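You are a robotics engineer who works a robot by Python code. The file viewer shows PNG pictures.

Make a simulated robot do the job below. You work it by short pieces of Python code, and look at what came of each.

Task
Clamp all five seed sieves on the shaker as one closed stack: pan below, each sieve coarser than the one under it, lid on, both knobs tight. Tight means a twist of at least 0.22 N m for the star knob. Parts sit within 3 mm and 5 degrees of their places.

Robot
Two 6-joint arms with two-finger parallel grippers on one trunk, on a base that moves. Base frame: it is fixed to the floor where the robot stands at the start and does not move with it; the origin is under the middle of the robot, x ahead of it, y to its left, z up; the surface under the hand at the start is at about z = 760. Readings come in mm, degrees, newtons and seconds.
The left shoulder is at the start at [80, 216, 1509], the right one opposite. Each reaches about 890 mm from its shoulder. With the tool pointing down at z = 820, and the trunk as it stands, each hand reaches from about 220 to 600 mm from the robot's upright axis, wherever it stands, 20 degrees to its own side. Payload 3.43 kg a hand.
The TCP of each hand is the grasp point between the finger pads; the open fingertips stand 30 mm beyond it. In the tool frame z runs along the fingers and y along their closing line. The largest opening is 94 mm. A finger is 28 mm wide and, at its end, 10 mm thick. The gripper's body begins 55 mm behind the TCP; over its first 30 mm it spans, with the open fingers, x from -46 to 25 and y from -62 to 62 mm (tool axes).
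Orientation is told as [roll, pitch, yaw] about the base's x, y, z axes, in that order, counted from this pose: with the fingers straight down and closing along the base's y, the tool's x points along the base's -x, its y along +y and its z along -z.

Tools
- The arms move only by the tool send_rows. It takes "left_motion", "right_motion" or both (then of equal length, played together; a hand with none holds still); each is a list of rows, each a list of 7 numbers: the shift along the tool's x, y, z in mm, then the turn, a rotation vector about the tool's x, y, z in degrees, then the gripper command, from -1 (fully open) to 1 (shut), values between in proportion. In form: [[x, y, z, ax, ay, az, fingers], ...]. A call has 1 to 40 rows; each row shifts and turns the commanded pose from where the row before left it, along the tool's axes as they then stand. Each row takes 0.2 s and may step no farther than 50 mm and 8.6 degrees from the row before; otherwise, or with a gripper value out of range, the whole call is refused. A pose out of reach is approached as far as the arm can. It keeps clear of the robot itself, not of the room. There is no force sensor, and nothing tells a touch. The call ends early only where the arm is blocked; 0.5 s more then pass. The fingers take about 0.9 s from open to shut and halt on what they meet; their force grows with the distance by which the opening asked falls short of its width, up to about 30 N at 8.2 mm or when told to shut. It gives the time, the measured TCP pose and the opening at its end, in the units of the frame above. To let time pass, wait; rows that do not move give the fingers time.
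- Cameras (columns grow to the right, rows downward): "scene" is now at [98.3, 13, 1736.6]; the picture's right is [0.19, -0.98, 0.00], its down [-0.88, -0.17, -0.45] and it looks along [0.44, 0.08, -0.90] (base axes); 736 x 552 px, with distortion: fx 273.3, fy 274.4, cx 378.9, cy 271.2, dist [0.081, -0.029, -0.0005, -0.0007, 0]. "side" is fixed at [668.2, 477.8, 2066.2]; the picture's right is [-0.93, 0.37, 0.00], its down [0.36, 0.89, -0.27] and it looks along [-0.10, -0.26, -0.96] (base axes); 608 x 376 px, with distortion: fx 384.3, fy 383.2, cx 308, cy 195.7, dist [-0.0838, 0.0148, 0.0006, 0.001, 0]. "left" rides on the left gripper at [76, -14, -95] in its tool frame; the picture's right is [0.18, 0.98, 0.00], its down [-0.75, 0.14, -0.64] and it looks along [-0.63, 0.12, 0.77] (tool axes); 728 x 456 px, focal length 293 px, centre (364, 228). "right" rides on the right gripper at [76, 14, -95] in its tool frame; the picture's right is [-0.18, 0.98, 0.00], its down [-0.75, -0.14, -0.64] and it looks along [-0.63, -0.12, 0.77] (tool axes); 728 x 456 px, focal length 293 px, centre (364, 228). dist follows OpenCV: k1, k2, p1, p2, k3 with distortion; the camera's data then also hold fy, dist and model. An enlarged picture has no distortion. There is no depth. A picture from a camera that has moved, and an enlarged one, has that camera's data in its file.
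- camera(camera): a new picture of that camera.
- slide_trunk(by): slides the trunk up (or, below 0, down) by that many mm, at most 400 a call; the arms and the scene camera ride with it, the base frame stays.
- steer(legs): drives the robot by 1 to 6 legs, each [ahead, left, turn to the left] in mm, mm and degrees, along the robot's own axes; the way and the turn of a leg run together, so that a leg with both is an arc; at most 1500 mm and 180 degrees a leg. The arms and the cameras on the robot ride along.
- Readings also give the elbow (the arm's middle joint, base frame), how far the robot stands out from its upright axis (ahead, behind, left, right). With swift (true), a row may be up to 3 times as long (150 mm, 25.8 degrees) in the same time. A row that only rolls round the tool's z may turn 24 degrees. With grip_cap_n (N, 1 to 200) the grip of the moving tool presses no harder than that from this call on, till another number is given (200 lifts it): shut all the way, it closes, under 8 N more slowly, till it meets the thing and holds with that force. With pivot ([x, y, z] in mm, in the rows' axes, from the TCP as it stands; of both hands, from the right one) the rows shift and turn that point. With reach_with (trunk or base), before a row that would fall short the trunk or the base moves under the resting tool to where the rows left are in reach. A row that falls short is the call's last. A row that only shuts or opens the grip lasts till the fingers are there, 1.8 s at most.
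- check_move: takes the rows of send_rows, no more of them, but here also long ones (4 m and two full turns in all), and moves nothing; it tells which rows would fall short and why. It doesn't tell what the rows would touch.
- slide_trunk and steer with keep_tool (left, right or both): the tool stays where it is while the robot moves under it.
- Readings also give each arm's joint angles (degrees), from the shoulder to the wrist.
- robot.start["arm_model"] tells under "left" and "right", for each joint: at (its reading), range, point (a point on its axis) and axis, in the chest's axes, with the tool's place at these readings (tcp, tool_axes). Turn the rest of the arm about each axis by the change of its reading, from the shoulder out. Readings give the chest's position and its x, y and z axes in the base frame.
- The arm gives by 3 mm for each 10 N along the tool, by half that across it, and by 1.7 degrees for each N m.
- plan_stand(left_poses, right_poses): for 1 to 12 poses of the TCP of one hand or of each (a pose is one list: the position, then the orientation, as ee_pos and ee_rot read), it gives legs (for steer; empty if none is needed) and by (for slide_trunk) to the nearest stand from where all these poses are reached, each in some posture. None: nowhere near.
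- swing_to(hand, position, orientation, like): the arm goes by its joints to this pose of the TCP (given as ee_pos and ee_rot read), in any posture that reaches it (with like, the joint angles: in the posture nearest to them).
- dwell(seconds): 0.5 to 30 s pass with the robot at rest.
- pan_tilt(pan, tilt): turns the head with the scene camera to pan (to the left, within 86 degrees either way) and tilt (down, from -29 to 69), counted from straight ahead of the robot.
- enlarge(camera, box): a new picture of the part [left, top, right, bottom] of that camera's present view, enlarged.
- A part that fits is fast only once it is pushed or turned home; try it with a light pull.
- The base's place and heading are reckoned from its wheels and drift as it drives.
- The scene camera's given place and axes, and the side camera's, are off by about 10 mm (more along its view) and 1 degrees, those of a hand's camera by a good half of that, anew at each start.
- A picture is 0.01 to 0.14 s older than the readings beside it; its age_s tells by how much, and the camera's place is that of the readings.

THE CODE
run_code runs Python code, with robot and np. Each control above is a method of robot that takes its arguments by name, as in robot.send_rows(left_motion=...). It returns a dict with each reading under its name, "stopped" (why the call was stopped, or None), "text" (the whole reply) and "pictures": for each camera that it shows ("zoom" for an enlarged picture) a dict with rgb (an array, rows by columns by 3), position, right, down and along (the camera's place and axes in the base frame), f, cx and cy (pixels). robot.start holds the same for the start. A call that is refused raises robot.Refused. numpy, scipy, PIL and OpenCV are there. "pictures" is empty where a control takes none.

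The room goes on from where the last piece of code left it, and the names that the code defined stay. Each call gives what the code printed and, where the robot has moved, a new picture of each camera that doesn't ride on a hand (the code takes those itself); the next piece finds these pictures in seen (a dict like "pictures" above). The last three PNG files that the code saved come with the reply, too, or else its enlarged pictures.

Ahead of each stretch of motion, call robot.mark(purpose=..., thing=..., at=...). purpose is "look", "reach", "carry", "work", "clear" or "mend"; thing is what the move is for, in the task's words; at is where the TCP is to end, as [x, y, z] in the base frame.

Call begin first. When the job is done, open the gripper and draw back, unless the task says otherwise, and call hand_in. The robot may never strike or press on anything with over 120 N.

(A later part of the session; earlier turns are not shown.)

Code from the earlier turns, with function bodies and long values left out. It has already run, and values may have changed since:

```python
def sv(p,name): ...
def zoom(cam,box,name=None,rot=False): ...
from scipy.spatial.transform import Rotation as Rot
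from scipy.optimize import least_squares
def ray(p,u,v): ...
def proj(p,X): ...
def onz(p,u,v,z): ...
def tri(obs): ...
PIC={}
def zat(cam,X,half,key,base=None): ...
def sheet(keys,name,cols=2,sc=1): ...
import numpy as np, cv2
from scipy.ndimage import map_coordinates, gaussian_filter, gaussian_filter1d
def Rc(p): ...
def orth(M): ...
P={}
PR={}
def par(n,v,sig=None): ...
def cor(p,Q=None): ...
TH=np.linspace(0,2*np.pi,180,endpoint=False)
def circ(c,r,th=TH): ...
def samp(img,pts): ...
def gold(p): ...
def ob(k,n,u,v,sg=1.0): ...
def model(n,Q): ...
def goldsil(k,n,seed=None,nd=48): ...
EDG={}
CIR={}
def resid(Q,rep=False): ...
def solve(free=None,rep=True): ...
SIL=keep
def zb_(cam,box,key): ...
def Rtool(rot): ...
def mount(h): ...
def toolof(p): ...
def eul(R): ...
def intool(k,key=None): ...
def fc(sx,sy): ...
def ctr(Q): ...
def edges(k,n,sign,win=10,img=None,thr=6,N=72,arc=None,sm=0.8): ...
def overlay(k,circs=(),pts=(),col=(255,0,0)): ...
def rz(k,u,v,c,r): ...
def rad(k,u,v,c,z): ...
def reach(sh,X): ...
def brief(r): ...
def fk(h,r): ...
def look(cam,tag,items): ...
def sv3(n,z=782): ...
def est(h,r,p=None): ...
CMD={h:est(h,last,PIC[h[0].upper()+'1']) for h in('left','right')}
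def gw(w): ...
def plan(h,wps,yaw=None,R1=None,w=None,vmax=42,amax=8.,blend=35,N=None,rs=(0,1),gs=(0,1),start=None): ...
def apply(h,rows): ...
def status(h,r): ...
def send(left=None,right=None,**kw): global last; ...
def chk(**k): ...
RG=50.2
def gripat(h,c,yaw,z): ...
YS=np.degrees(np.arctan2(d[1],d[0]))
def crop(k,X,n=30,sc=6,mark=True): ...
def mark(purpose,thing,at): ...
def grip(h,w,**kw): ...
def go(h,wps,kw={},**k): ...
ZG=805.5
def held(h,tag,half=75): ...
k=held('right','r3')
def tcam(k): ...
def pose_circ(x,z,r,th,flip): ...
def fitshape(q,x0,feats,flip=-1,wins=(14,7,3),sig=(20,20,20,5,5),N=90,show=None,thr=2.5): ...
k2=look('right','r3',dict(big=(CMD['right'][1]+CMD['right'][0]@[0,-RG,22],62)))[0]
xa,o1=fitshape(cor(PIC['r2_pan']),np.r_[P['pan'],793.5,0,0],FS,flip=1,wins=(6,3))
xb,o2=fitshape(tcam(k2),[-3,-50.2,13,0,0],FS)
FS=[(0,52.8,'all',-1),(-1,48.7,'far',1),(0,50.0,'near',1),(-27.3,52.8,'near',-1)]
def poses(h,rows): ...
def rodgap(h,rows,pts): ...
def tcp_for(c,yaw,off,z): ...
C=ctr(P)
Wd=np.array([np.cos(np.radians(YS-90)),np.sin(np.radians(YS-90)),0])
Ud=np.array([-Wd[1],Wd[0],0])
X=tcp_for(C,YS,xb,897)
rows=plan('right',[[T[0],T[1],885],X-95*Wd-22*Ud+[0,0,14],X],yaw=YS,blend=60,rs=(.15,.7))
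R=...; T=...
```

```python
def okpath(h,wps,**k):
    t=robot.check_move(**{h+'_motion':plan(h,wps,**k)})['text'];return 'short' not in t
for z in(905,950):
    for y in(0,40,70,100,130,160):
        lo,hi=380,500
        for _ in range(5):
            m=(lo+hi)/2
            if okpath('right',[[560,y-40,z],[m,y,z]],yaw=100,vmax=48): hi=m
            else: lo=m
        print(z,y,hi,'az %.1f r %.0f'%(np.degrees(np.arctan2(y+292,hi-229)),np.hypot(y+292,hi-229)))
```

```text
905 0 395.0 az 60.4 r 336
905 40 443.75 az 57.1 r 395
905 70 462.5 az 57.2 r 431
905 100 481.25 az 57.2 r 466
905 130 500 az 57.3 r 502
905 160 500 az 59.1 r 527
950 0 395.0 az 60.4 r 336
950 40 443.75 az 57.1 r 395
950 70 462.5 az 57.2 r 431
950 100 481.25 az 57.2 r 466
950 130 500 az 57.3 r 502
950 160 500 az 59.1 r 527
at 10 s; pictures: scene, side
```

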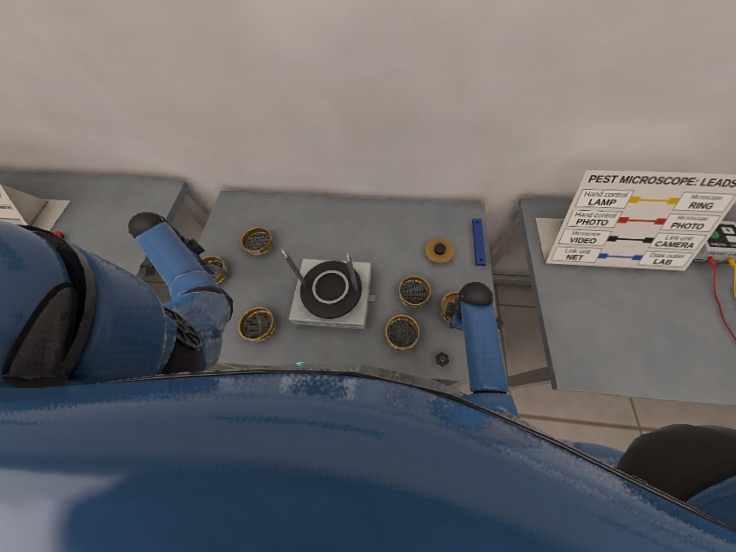

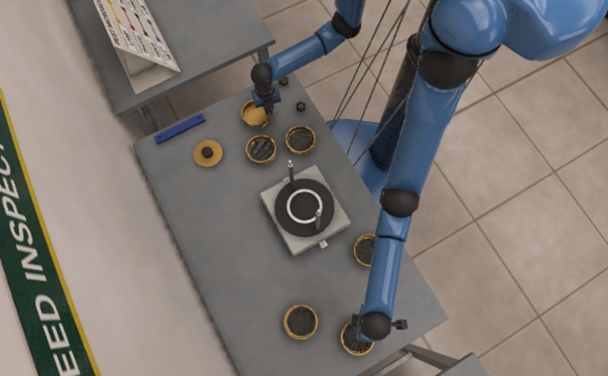

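```python
T=CMD['right'][1];mark('carry','pan',[522,-188,885])
go('right',[[T[0],T[1],885]],vmax=35)
last=robot.steer(legs=[[-35,-10.5,10]],keep_tool='left');print(last['text'])
for k,p in PIC.items():
    if not k.startswith('t_') and 'stand' not in p: p['stand']='st1'
PR['st0']=(P['st0'].copy(),np.array([5,5,.6]));par('st1',np.zeros(3),np.array([4,4,.5]))
ks=look('right','r4',dict(k1=(P['k1'],25)))+look('left','l4',dict(s1=(sv3('s1'),72),boltL=(P['boltL'],20)))
ks+=look('scene','c4',dict(shk=([556,170,900],110),s2=(sv3('s2'),70),s4=(sv3('s4'),70),s025=(sv3('s025'),70),lid=(sv3('lid'),70)))
for h in CMD: CMD[h]=est(h,last,PIC[h[0]+'4']);status(h,last)
sheet(['r4','l4',overlay('l4_s1',model('s1',P)),overlay('c4_shk',[CIR['ro'](P)],[P['rodR'],P['rodL']])],'a.png')
```

```text
right cmd [ 535.3 -242.4  885. ] [ 0.  0. 85.] | read [536.1, -241.7, 885.2] [0.0, 0.0, 85.2] fk [ 535.9 -242.5  884.9] w 4.3 j [-9.3, -6.9, 0.0, 109.1, 0.0, -102.2, -76.0]
t 10.9 stopped None trunk [-755.0, 85.0] [149.2, -76.6, 1423.1]
time_s: 13.1
left_ee_pos: [528.0, 577.2, 879.3]
left_ee_rot: [-0.2, 0.2, -34.9]
left_width: 29.9
left_joint angles: [39.7, 42.3, 0.0, 36.9, -0.2, -79.5, -84.6]
left_elbow: [331.9, 341.7, 1182.8]
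right_ee_pos: [524.8, -185.1, 883.7]
right_ee_rot: [0.1, 0.1, 95.3]
right_width: 4.3
right_joint angles: [-9.4, -7.0, 0.0, 109.0, 0.1, -102.1, -75.9]
right_elbow: [224.6, -290.3, 1059.4]
trunk travel left (down, up): [-755.0, 85.0]
robot x, y, heading: [115.9, -90.0, 9.9]
stands out: [578.0, 401.0, 651.0, 370.0]
chest position: [115.7, -88.6, 1425.0]
chest axes: [[0.9848, 0.1736, -0.0003], [-0.1736, 0.9848, -0.0003], [0.0003, 0.0004, 1.0]]
head pan, tilt: [10.9, 63.6]
left cmd [528.  576.8 879.8] [ -0.3   0.2 -34.9] | read [528.0, 577.2, 879.3] [-0.2, 0.2, -34.9] fk [528.1 576.6 881. ] w 29.9 j [39.7, 42.3, 0.0, 36.9, -0.2, -79.5, -84.6]
right cmd [ 525.  -184.3  884.6] [ 0.1  0.  95.3] | read [524.8, -185.1, 883.7] [0.1, 0.1, 95.3] fk [ 524.3 -183.8  885.8] w 4.3 j [-9.4, -7.0, 0.0, 109.0, 0.1, -102.1, -75.9]
at 13 s; pictures: scene, side, a.png
```

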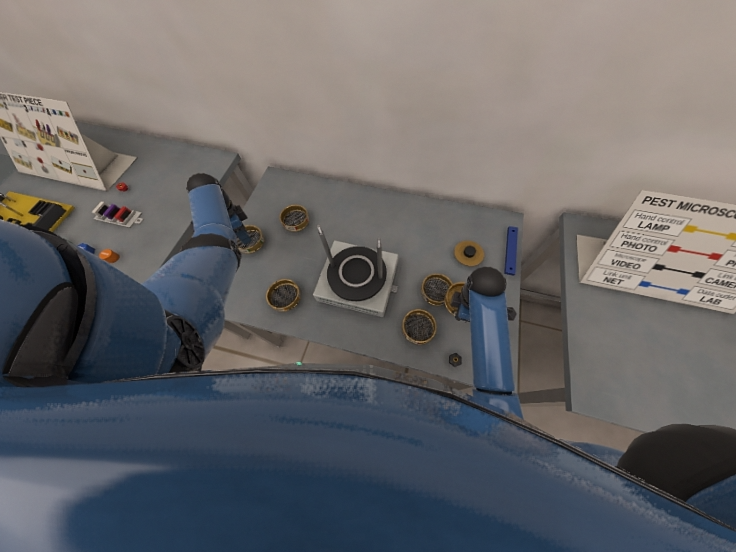

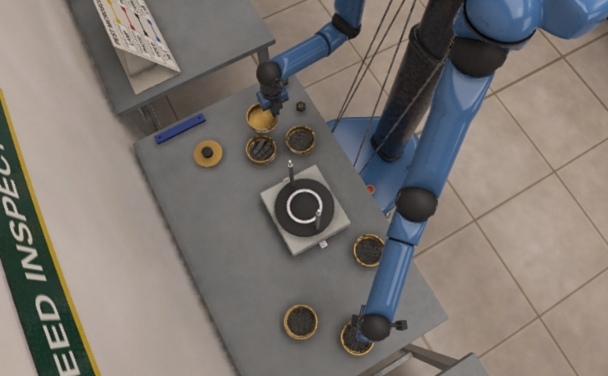

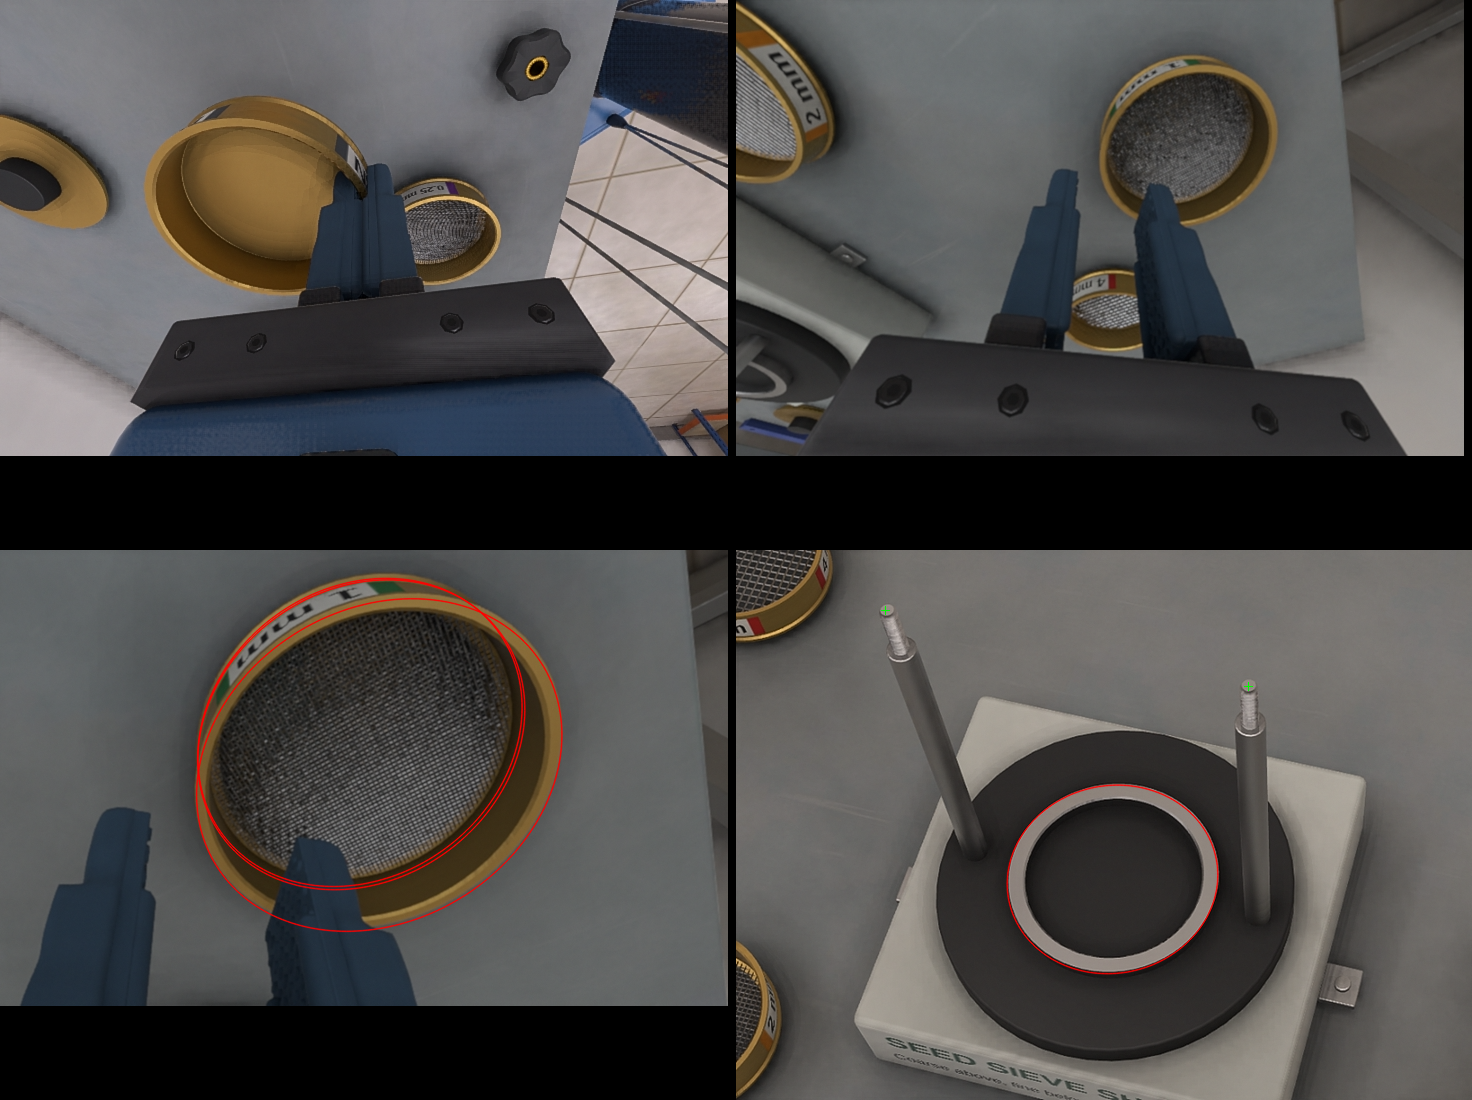

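```python
ks=look('right','r4',dict(s025=(sv3('s025'),65),big=(CMD['right'][1]+CMD['right'][0]@[0,-RG,22],62)))
for k in['l4_s1','c4_s2','c4_s4','c4_s025','c4_lid']: SIL[k,k.split('_')[1]]=goldsil(k,k.split('_')[1])
for k in['c4_shk']: EDG[k,'ro']=edges(k,'ro',-1,thr=20);EDG[k,'ri']=edges(k,'ri',1,thr=20)
CIR['t025']=lambda Q:(np.r_[Q['s025'],Q['tz'][0]+Q['sv'][1]],Q['sv'][0]-.1)
E=edges('r4_s025','t025',-1,img=gold(PIC['r4_s025'])*255,win=8,thr=10);EDG['r4_s025','t025']=E[E[:,0]>420]
xb,o2=fitshape(tcam('r4_big'),[-1,-50.2,13,0,0],FS)
sheet([crop('c4_shk',P['rodR']),crop('c4_shk',P['rodL']),crop('r4_k1',P['k1'],90,2)],'a.png',3)
sheet([o2,overlay('r4_s025',[CIR['t025'](P)])],'b.png')
```

```text
fit [ -1.09 -50.41  12.99  -0.06  -0.19] n 133 mad 0.22 [(0, 52.8, -0.1), (-1, 48.7, 0.1), (0, 50.0, 0.5), (-27.3, 52.8, 0.2)]
c4_shk pred 511.8 135.9
c4_shk pred 149.2 60.4
r4_k1 pred 366.0 228.5
at 13 s; pictures: a.png, b.png
```

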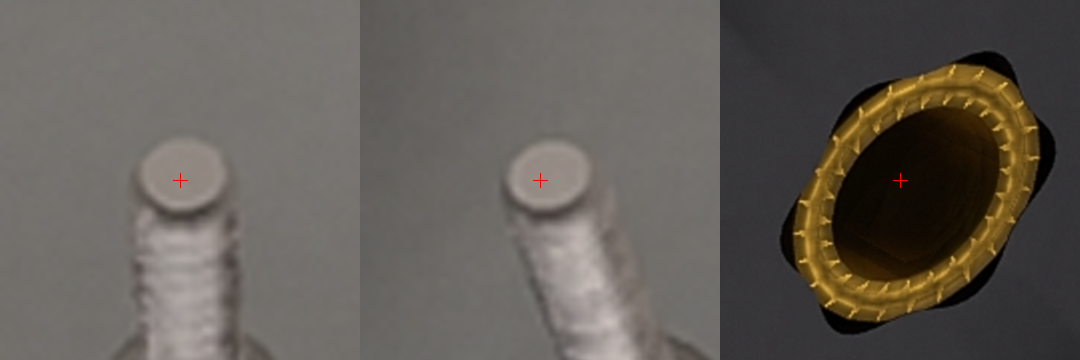

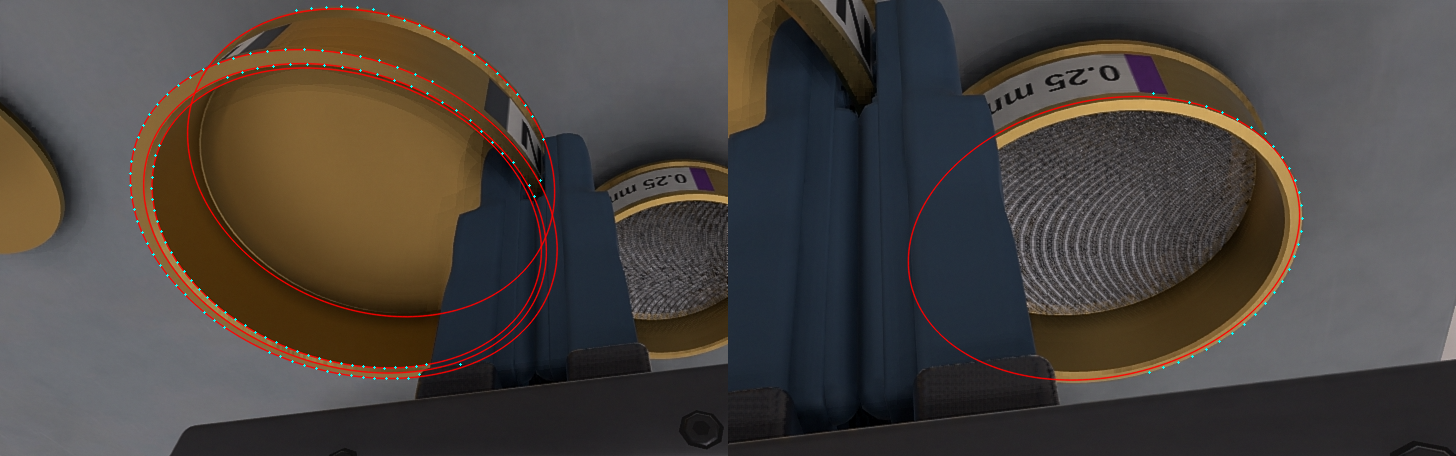

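```python
E=EDG['r4_s025','t025'];EDG['r4_s025','t025']=E[E[:,1]>170]
ob('c4_shk','rodR',512.1,134.9);ob('c4_shk','rodL',150.5,59.5);ob('r4_k1','k1',374.5,234.5,2)
solve(rep=False)
for k in['st0','st1','rodR','rodL','ring','s025','s05','s1','s2','s4','cam_right','cam_left']: print(k,np.array2string(P[k],precision=2))
C=ctr(P);d=P['rodL']-P['rodR'];YS=np.degrees(np.arctan2(d[1],d[0]));print(C,YS)
X=tcp_for(C,YS,xb,897);T=CMD['right'][1]
rows=plan('right',[X-92*Wd-25*Ud+[0,0,14],X],yaw=YS,blend=60)
print(len(rows),rodgap('right',rows,[(0,-50,53),(76,14,22),(-35,0,30)]))
t=robot.check_move(right_motion=rows)['text'];print(t)
if 'short' not in t:
    mark('carry','pan',X-[0,0,16]);send(right=rows)
    ks=look('right','r5',dict(big=(CMD['right'][1]+CMD['right'][0]@[0,-RG,32],70)))
    R,T=toolof(PIC['r5']);print(T,eul(R))
    xb,o2=fitshape(tcam('r5_big'),xb,FS)
    sheet(['r5',o2,overlay('r5_big',[CIR['ro'](P),CIR['ri'](P)]),PIC['r5_big']['rgb']],'a.png')
```

```text
cost 267.3161982139437 2705
st0 [ 0.19  0.56 -0.11]
st1 [-0.56  0.09  0.08]
rodR [ 565.64   88.73 1061.07]
rodL [ 544.65  251.46 1061.06]
ring [840.8   58.05  49.18]
s025 [470.92 -81.46]
s05 [616.78 -98.9 ]
s1 [553.87 618.24]
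s2 [405.9  379.87]
s4 [703.29 507.27]
cam_right [-1.62 -2.36 -3.42 -0.11  0.16  0.12]
cam_left [-2.79 -9.24 11.05  0.09 -0.41 -0.02]
[555.1 170.1] 97.34933250316755
14 [18.1, 35.6, 32.7]
every row is in reach
right cmd [505.3 162.6 897. ] [ 0.   0.  97.3] | read [506.8, 162.4, 898.5] [0.0, 0.0, 97.3] fk [505.7 163.4 899.3] w 4.0 j [-48.7, 29.1, 0.0, 63.6, 0.0, -92.7, -38.6]
t 16.3 stopped None trunk [-755.0, 85.0] [115.8, -88.7, 1425.0]
[505.9 163.7 898.7] [ 0.1  0.1 97.2]
fit [ -0.94 -50.21  12.66  -0.1   -0.09] n 137 mad 0.22 [(0, 52.8, -0.1), (-1, 48.7, 0.1), (0, 50.0, 0.7), (-27.3, 52.8, 0.1)]
at 16 s; pictures: scene, side, a.png
```

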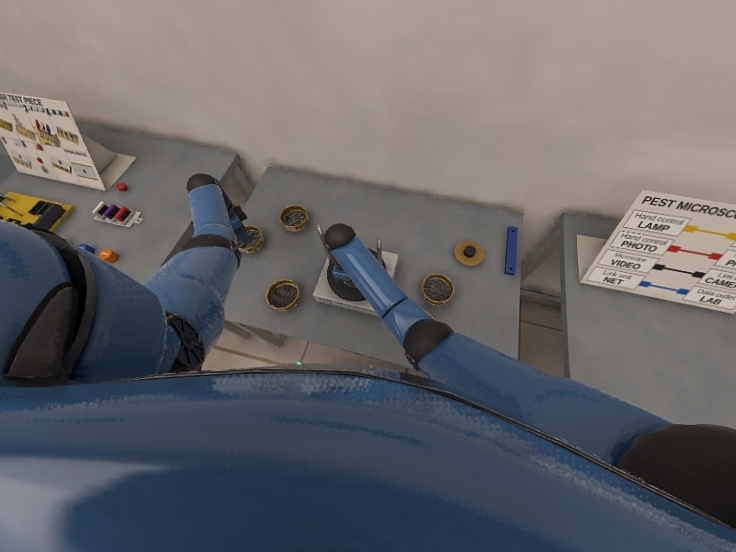

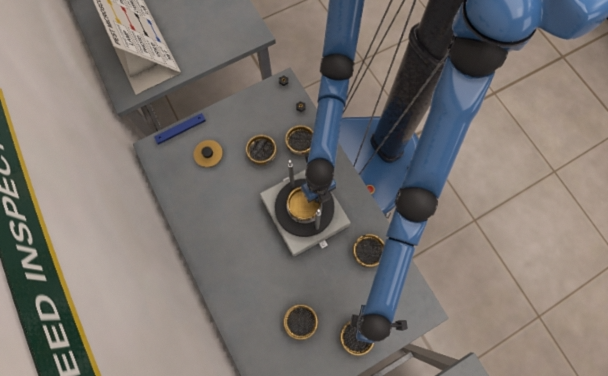

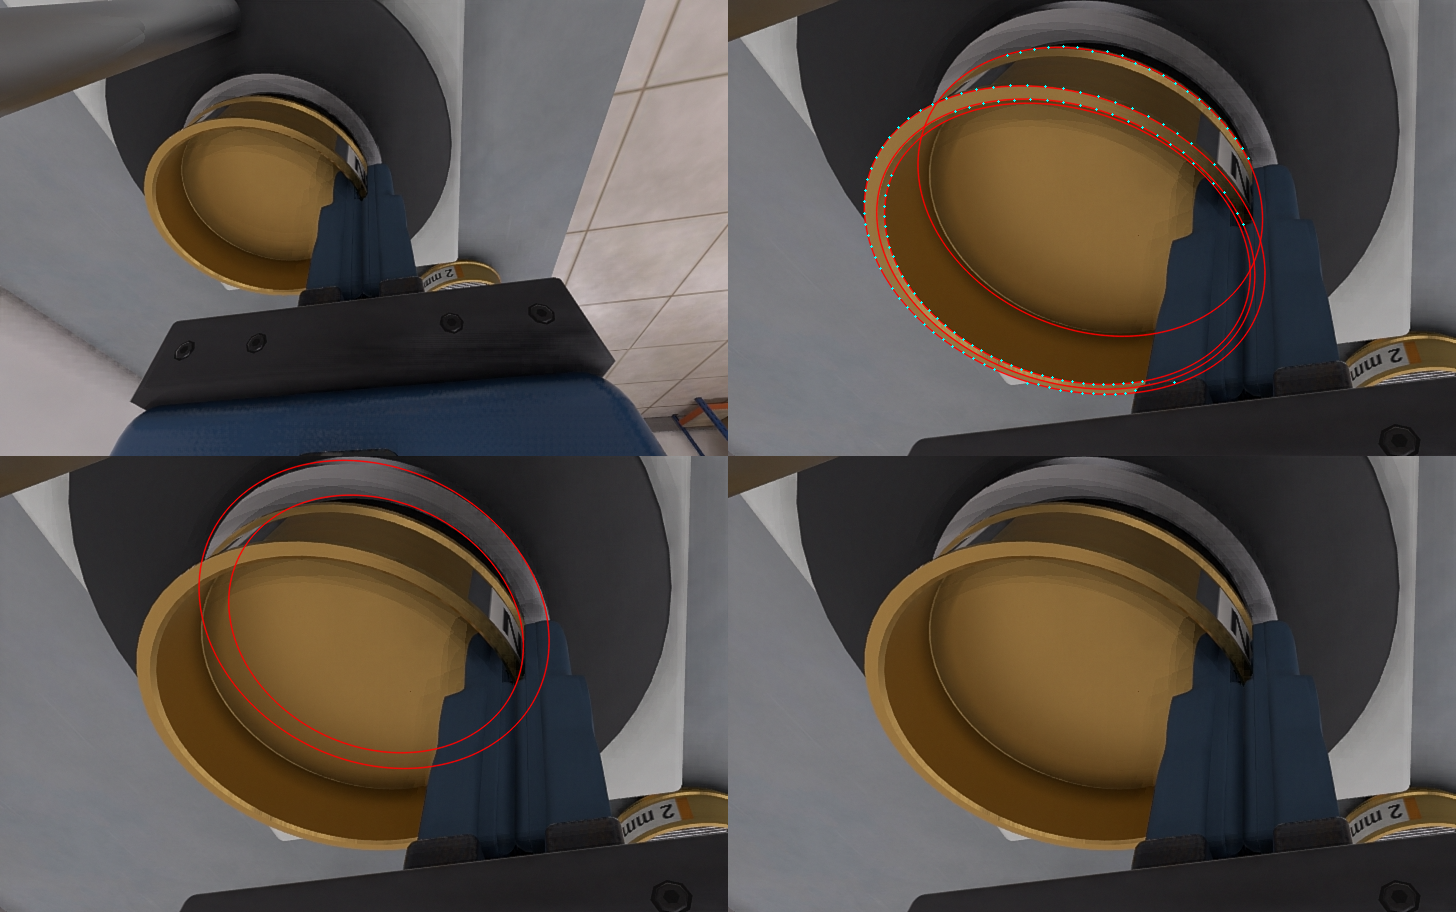

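```python
def toworld(k,x):
    R,T=toolof(PIC[k]);return T+R@x[:3]
PIC['r5_big'].keys()
look('right','r5',dict(ring=(np.r_[C,840.8]-30*Ud,60)))
q=cor(PIC['r5_ring'])
xr,o=fitshape(q,np.r_[C,P['ring'][0],0,0],[(0,58.05,'near',-1),(0,49.18,'near',1)],flip=1,wins=(9,4),sig=(9,9,.4,.05,.05),thr=4)
print('held',toworld('r5',xb),'ring',xr[:3])
sv({'rgb':o},'a.png')
```

```text
fit [554.46 171.07 840.79  -0.     0.  ] n 38 mad 0.22 [(0, 58.05, 0.1), (0, 49.18, -1.7)]
held [555.5 170.9 886. ] ring [554.5 171.1 840.8]
at 16 s; pictures: a.png
```

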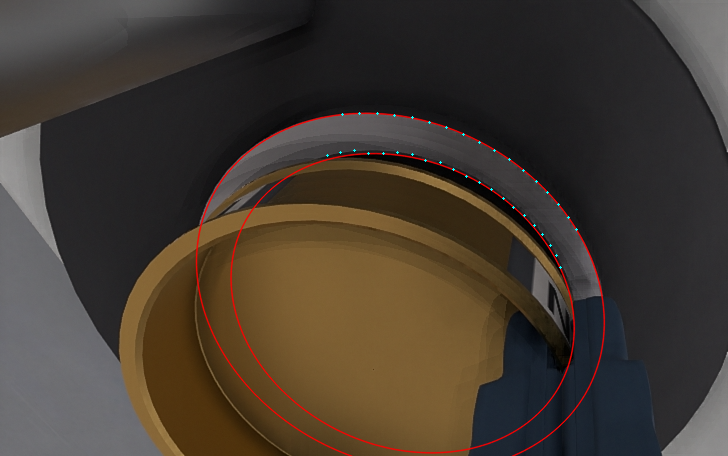

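```python
X=CMD['right'][1]+[-0.9,0.1,-18.3];mark('carry','pan',X)
go('right',[X],vmax=6)
look('right','r6',dict(big=(CMD['right'][1]+CMD['right'][0]@[0,-RG,32],70)))
xb2,o2=fitshape(tcam('r6_big'),xb,FS)
q=cor(PIC['r6_big'])
xr,o=fitshape(q,np.r_[C,P['ring'][0],0,0],[(0,58.05,'near',-1)],flip=1,wins=(7,3),sig=(3,3,.4,.05,.05),thr=4)
print('held',toworld('r6',xb2),'ring',xr[:3])
sheet([PIC['r6_big']['rgb'],o],'a.png')
```

```text
right cmd [504.4 162.7 878.7] [ 0.   0.  97.3] | read [505.3, 162.0, 880.7] [-0.1, 0.0, 97.3] fk [504.5 162.5 880.9] w 4.4 j [-48.8, 29.2, 0.0, 60.1, -0.1, -89.3, -38.5]
t 17.7 stopped None trunk [-755.0, 85.0] [115.6, -88.7, 1425.0]
fit [ -0.97 -50.42  10.14  -0.01  -0.36] n 127 mad 0.29 [(0, 52.8, -0.3), (-1, 48.7, 0.1), (0, 50.0, 0.7), (-27.3, 52.8, 0.4)]
fit [555.69 168.57 840.85  -0.     0.  ] n 19 mad 0.13 [(0, 58.05, 0.0)]
held [555.6 167.8 870.4] ring [555.7 168.6 840.8]
at 18 s; pictures: scene, side, a.png
```

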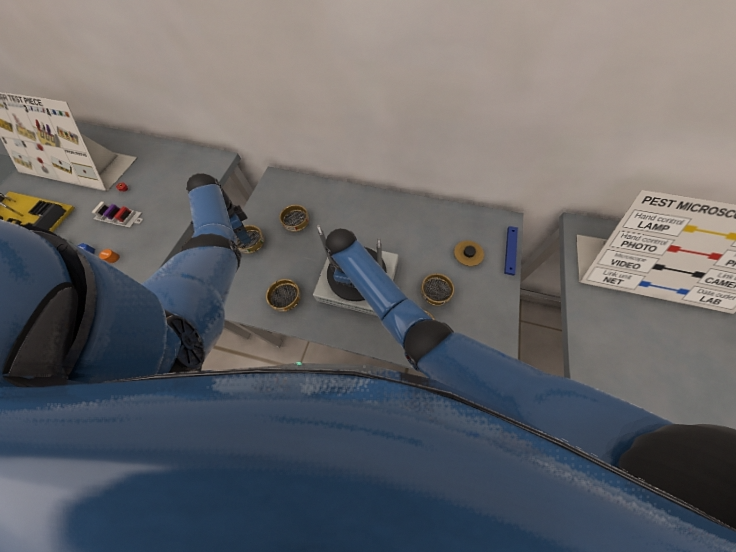

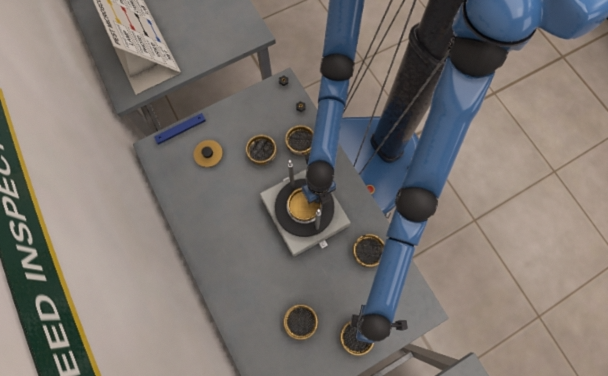

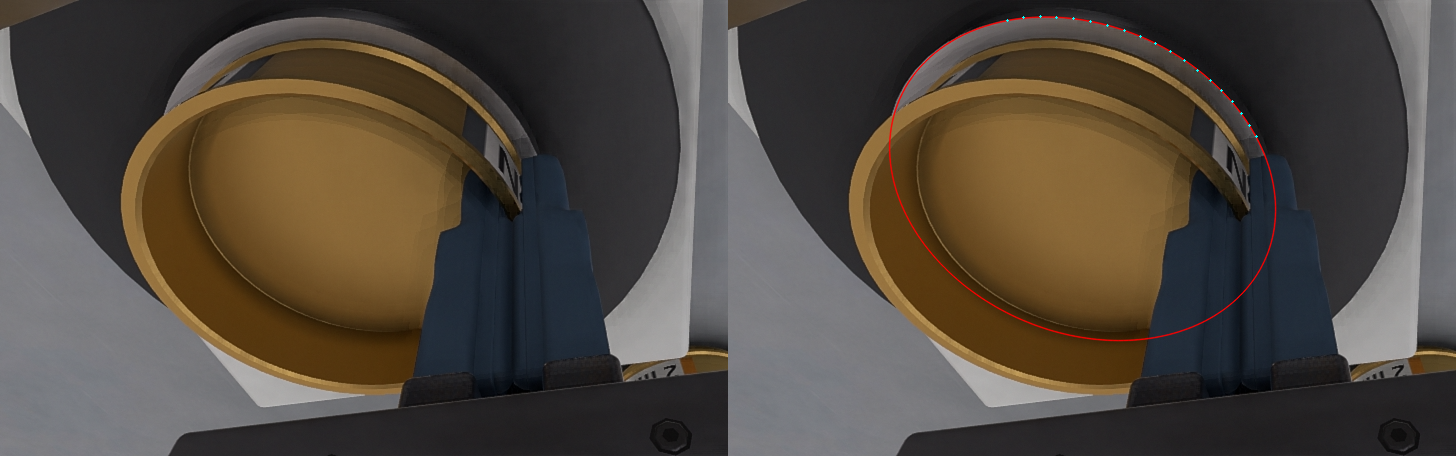

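```python
look('left','l6',dict(shk=(np.r_[C,850],45)))
look('right','r6',dict(fl=(np.r_[C,843]-53*Ud,22)))
look('side','s6',dict(shk=(np.r_[C,850],45)))
sheet(['l6_shk','r6_fl','s6_shk'],'a.png')
A=PIC['r5']['rgb'][60:320,120:440];B=PIC['r6']['rgb'][60:320,120:440]
sheet([A,B],'b.png',2,2.0)
```

```text
at 18 s; pictures: a.png, b.png
```

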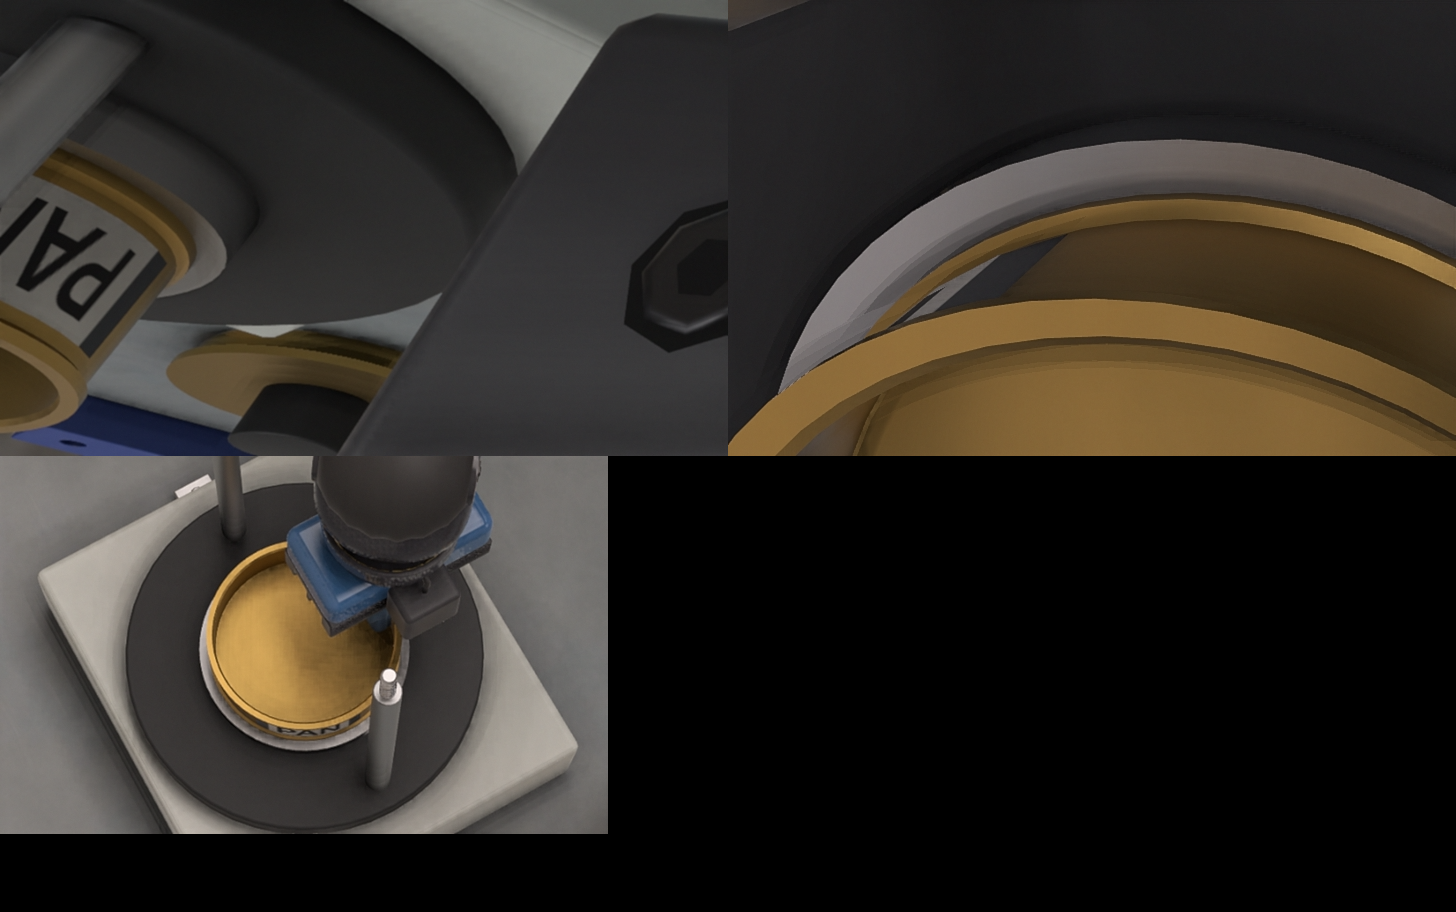

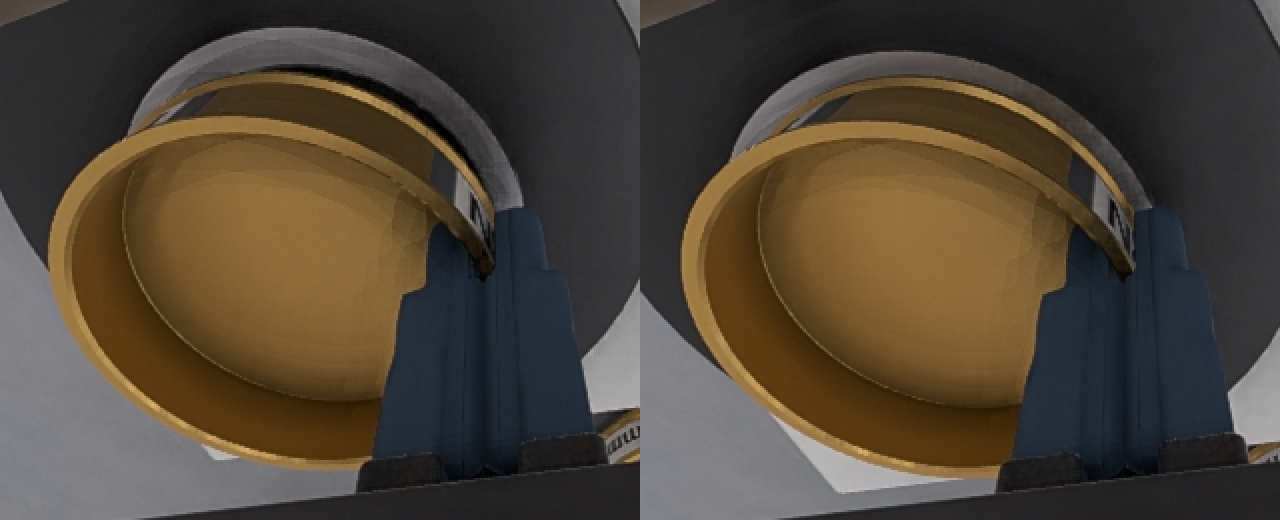

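```python
T=CMD['right'][1];mark('clear','pan',T+[0,0,45])
grip('right',22)
CMD['right']=(CMD['right'][0],CMD['right'][1]+[0.6,0,1.3])
T=CMD['right'][1];X=gripat('right',P['s025'],YS,ZG+0.5)
rows=plan('right',[T+[0,0,55],[X[0]+10,X[1]+30,895],X+[0,0,45],X],yaw=YS,blend=30,vmax=40)
print(len(rows),rodgap('right',rows,[(0,-25,25),(76,14,22),(-35,0,30)]))
for R,T in poses('right',rows): print(T)
t=robot.check_move(right_motion=rows)['text'];print(t)
```

```text
right cmd [504.4 162.7 878.7] [ 0.   0.  97.3] | read [506.5, 161.9, 878.5] [0.0, 0.0, 97.2] fk [504.8 162.9 880.5] w 22.2 j [-48.8, 29.3, 0.0, 59.9, -0.1, -89.2, -38.5]
t 18.4 stopped None trunk [-755.0, 85.0] [115.8, -88.7, 1424.9]
14 [26.8, 35.9, 32.8]
[505.  162.7 884.5]
[505.  162.7 898.1]
[504.1 159.9 920.2]
[495.3 133.8 929.8]
[483.5  98.5 923.4]
[471.6  63.  916.9]
[459.7  27.5 910.5]
[447.9  -7.9 904.1]
[436.1 -43.1 896.4]
[426.5 -71.7 874.6]
[422.1 -84.8 846.4]
[421.2 -87.8 824.1]
[421.1 -87.9 810.5]
[421.1 -87.9 806. ]
every row is in reach
at 18 s; pictures: scene, side
```

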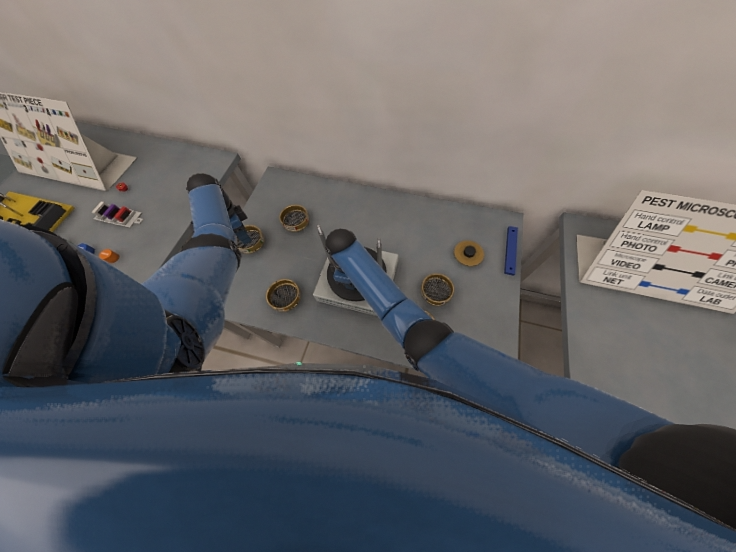

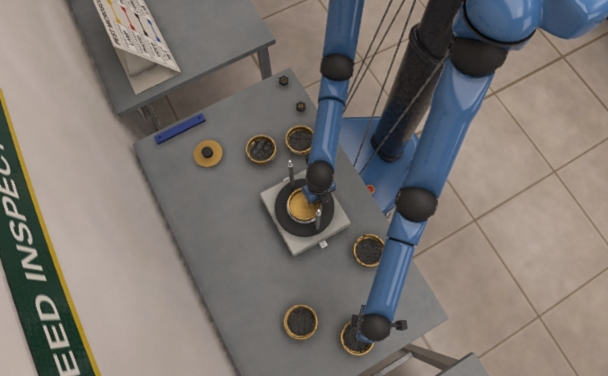

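```python
look('right','r7',dict(big=(CMD['right'][1]+CMD['right'][0]@[0,-RG,32],70)))
x7,o7=fitshape(tcam('r7_big'),xb2,FS);print('pan released',toworld('r7',x7))
mark('reach','0.25 mm sieve',X)
send(right=rows)
look('right','r8',dict(big=(CMD['right'][1]+CMD['right'][0]@[0,-RG,25],66)))
x8,o8=fitshape(tcam('r8_big'),[0,-50.2,12.5,0,0],FS);print('025',toworld('r8',x8))
if abs(x8[1]+50.2)<3 and abs(x8[0])<4:
    send(right=[[0]*6+[1]])
    look('right','r9',dict(big=(CMD['right'][1]+CMD['right'][0]@[0,-RG,25],66)))
    xb,o9=fitshape(tcam('r9_big'),x8,FS)
    look('scene','c9',dict(shk=([556,170,870],90)))
    xs,os_=fitshape(cor(PIC['c9_shk']),np.r_[C,870,0,0],FS[:3],flip=1,wins=(6,3),sig=(5,5,3,1,1))
    sheet([o7,o8,o9,os_],'a.png')
```

```text
fit [ -0.84 -49.63   9.07  -0.13  -0.2 ] n 137 mad 0.34 [(0, 52.8, -0.2), (-1, 48.7, 0.1), (0, 50.0, 0.2), (-27.3, 52.8, 0.9)]
pan released [553.6 169.2 870. ]
right cmd [421.1 -87.9 806. ] [ 0.   0.  97.3] | read [420.9, -89.1, 805.1] [0.0, 0.1, 97.2] fk [420.4 -88.3 805.6] w 22.2 j [-36.6, -12.2, 0.0, 99.4, -0.1, -87.3, -50.7]
t 21.6 stopped None trunk [-755.0, 85.0] [115.5, -89.0, 1425.0]
fit [ -0.3  -49.46  10.4   -0.25  -0.1 ] n 150 mad 0.19 [(0, 52.8, -0.1), (-1, 48.7, -0.0), (0, 50.0, 0.5), (-27.3, 52.8, 0.5)]
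025 [471.5 -81.5 793.5]
right cmd [421.1 -87.9 806. ] [ 0.   0.  97.3] | read [422.2, -88.6, 805.6] [0.0, 0.0, 97.2] fk [420.5 -87.7 806.7] w 5.0 j [-36.6, -12.2, 0.0, 99.6, 0.0, -87.4, -50.7]
t 22.4 stopped None trunk [-755.0, 85.0] [115.5, -89.0, 1425.0]
fit [ -0.14 -50.75  11.34  -0.14  -0.27] n 139 mad 0.15 [(0, 52.8, -0.0), (-1, 48.7, -0.0), (0, 50.0, 0.7), (-27.3, 52.8, 0.0)]
fit [555.26 168.51 871.13   0.04   0.15] n 160 mad 0.11 [(0, 52.8, 0.0), (-1, 48.7, -0.1), (0, 50.0, 0.1)]
at 22 s; pictures: scene, side, a.png
```

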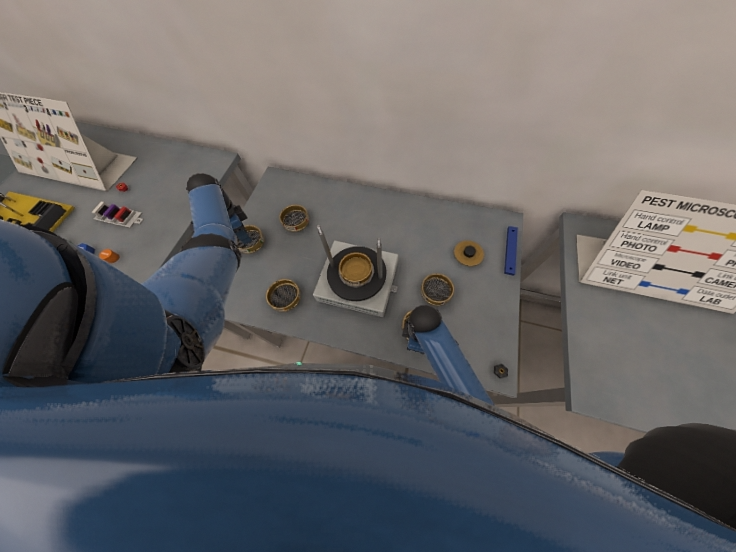

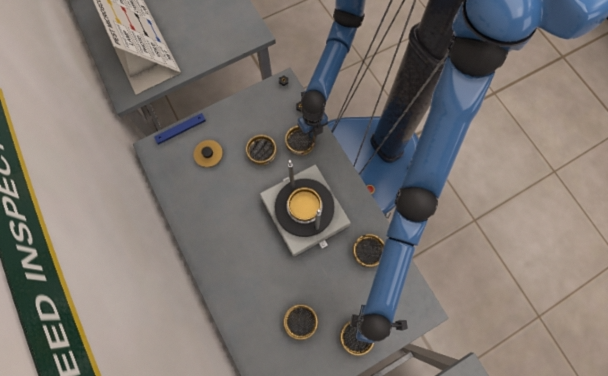

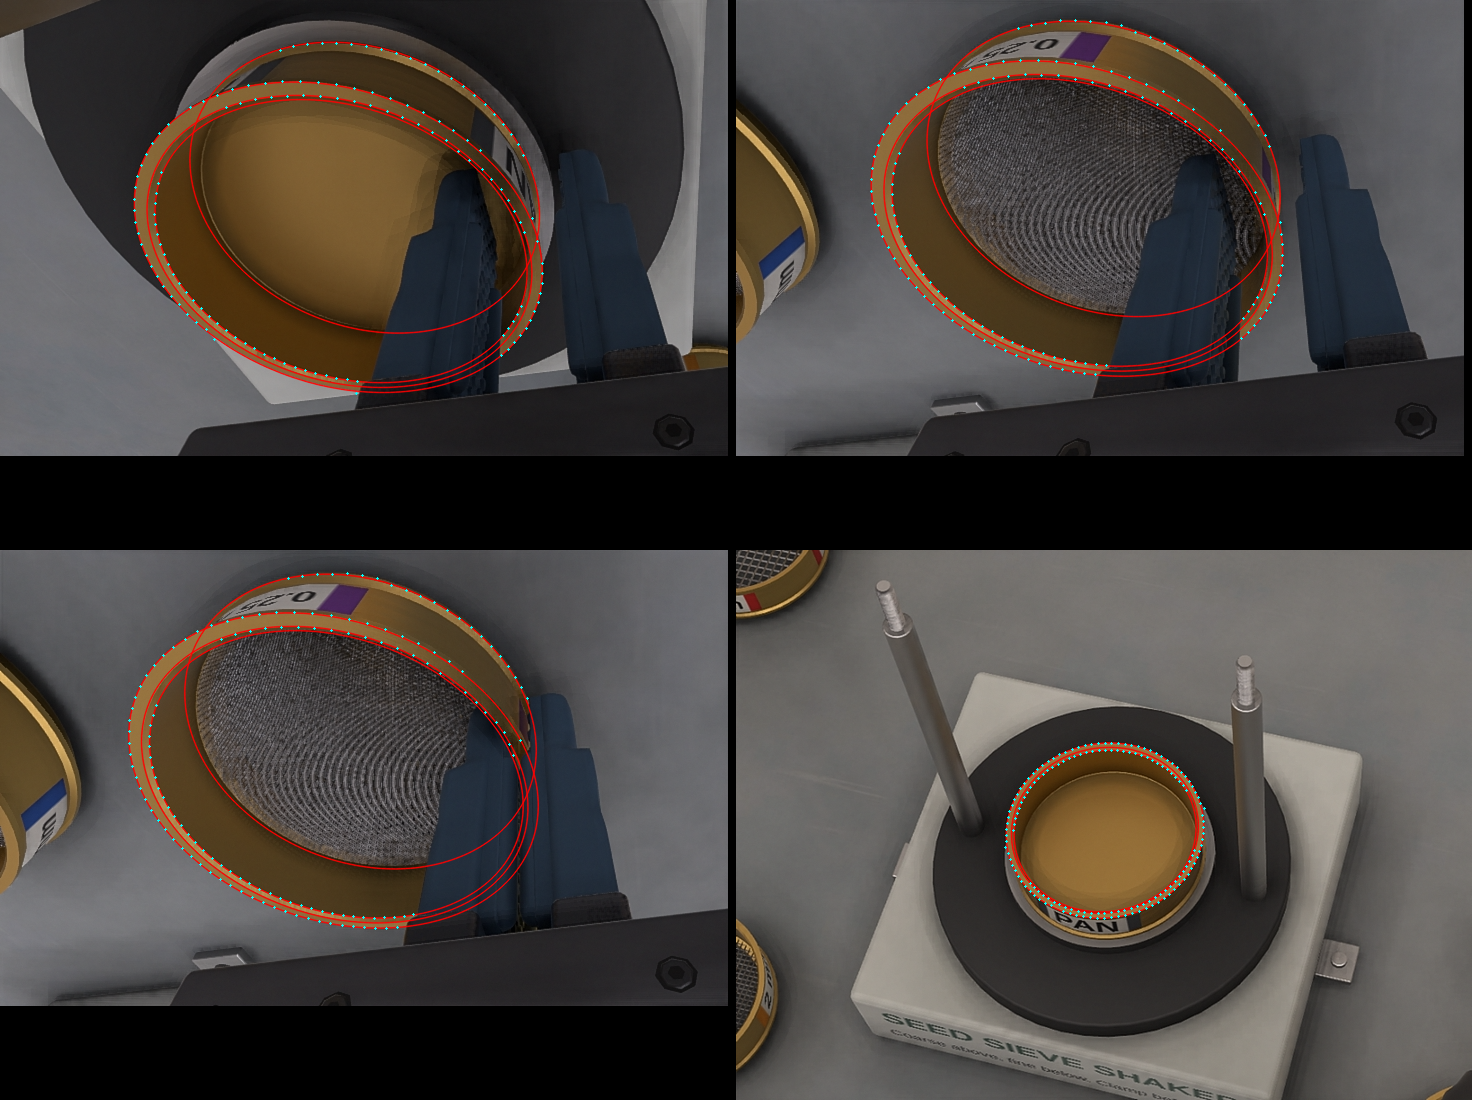

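```python
PITCH=29.4;top=870.2;CS=np.array([555.0,169.5])
def carry(h,name,xb,top,first,tag):
    yaw=YS if h=='right' else YS-180;sg=-1 if h=='right' else 1
    X=tcp_for(CS,yaw,xb,top+34.5+8+xb[2])
    rows=plan(h,first+[X-92*Wd+sg*25*Ud+[0,0,6],X],yaw=yaw,blend=60,rs=(.1,.7))
    g=rodgap(h,rows,[(0,50*sg,53),(76,-14*sg,22),(-35,0,30)]);print(len(rows),g)
    t=robot.check_move(**{h+'_motion':rows})['text']
    if 'short' in t or min(g)<12: print(t);raise RuntimeError('path')
    mark('carry',name,X-[0,0,13]);send(**{h:rows})
    return align(h,xb,top,tag)
def align(h,xb,top,tag):
    sg=-1 if h=='right' else 1
    look(h,tag,dict(big=(CMD[h][1]+CMD[h][0]@[0,sg*RG,32],70),low=(np.r_[CS,top]+sg*30*Ud,55)))
    xb,o1=fitshape(tcam(tag+'_big'),xb,FS[:3],wins=(6,3))
    xr,o2=fitshape(cor(PIC[tag+'_low']),np.r_[CS,top,0,0],[(0,52.8,'near',-1),(0,50.0,'near',1)],flip=1,wins=(8,3),sig=(5,5,.4,.05,.05),thr=4)
    print('held',toworld(tag,xb),'below',xr[:3])
    sheet([o1,o2,PIC[tag+'_big']['rgb'],PIC[tag+'_low']['rgb']],'a.png');return xb,xr[:3]-toworld(tag,xb)
T=CMD['right'][1]
xb,dv=carry('right','0.25 mm sieve',xb,top,[[T[0],T[1],915]],'r10');print(dv)
```

```text
14 [18.8, 36.2, 32.8]
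right cmd [504.7 162.9 924. ] [ 0.   0.  97.3] | read [505.2, 164.0, 923.1] [0.1, 0.1, 97.3] fk [505.1 164.  925.7] w 4.9 j [-48.8, 29.0, 0.0, 68.5, 0.0, -97.5, -38.4]
t 25.7 stopped None trunk [-755.0, 85.0] [115.8, -88.8, 1425.0]
fit [ -0.05 -50.6   11.31  -0.18  -0.21] n 111 mad 0.13 [(0, 52.8, -0.1), (-1, 48.7, 0.0), (0, 50.0, 0.6)]
fit [554.81 169.04 870.23   0.     0.  ] n 29 mad 0.47 [(0, 52.8, -0.5), (0, 50.0, 0.5)]
held [555.7 169.1 913. ] below [554.8 169.  870.2]
[ -0.9  -0.  -42.8]
at 26 s; pictures: scene, side, a.png
```

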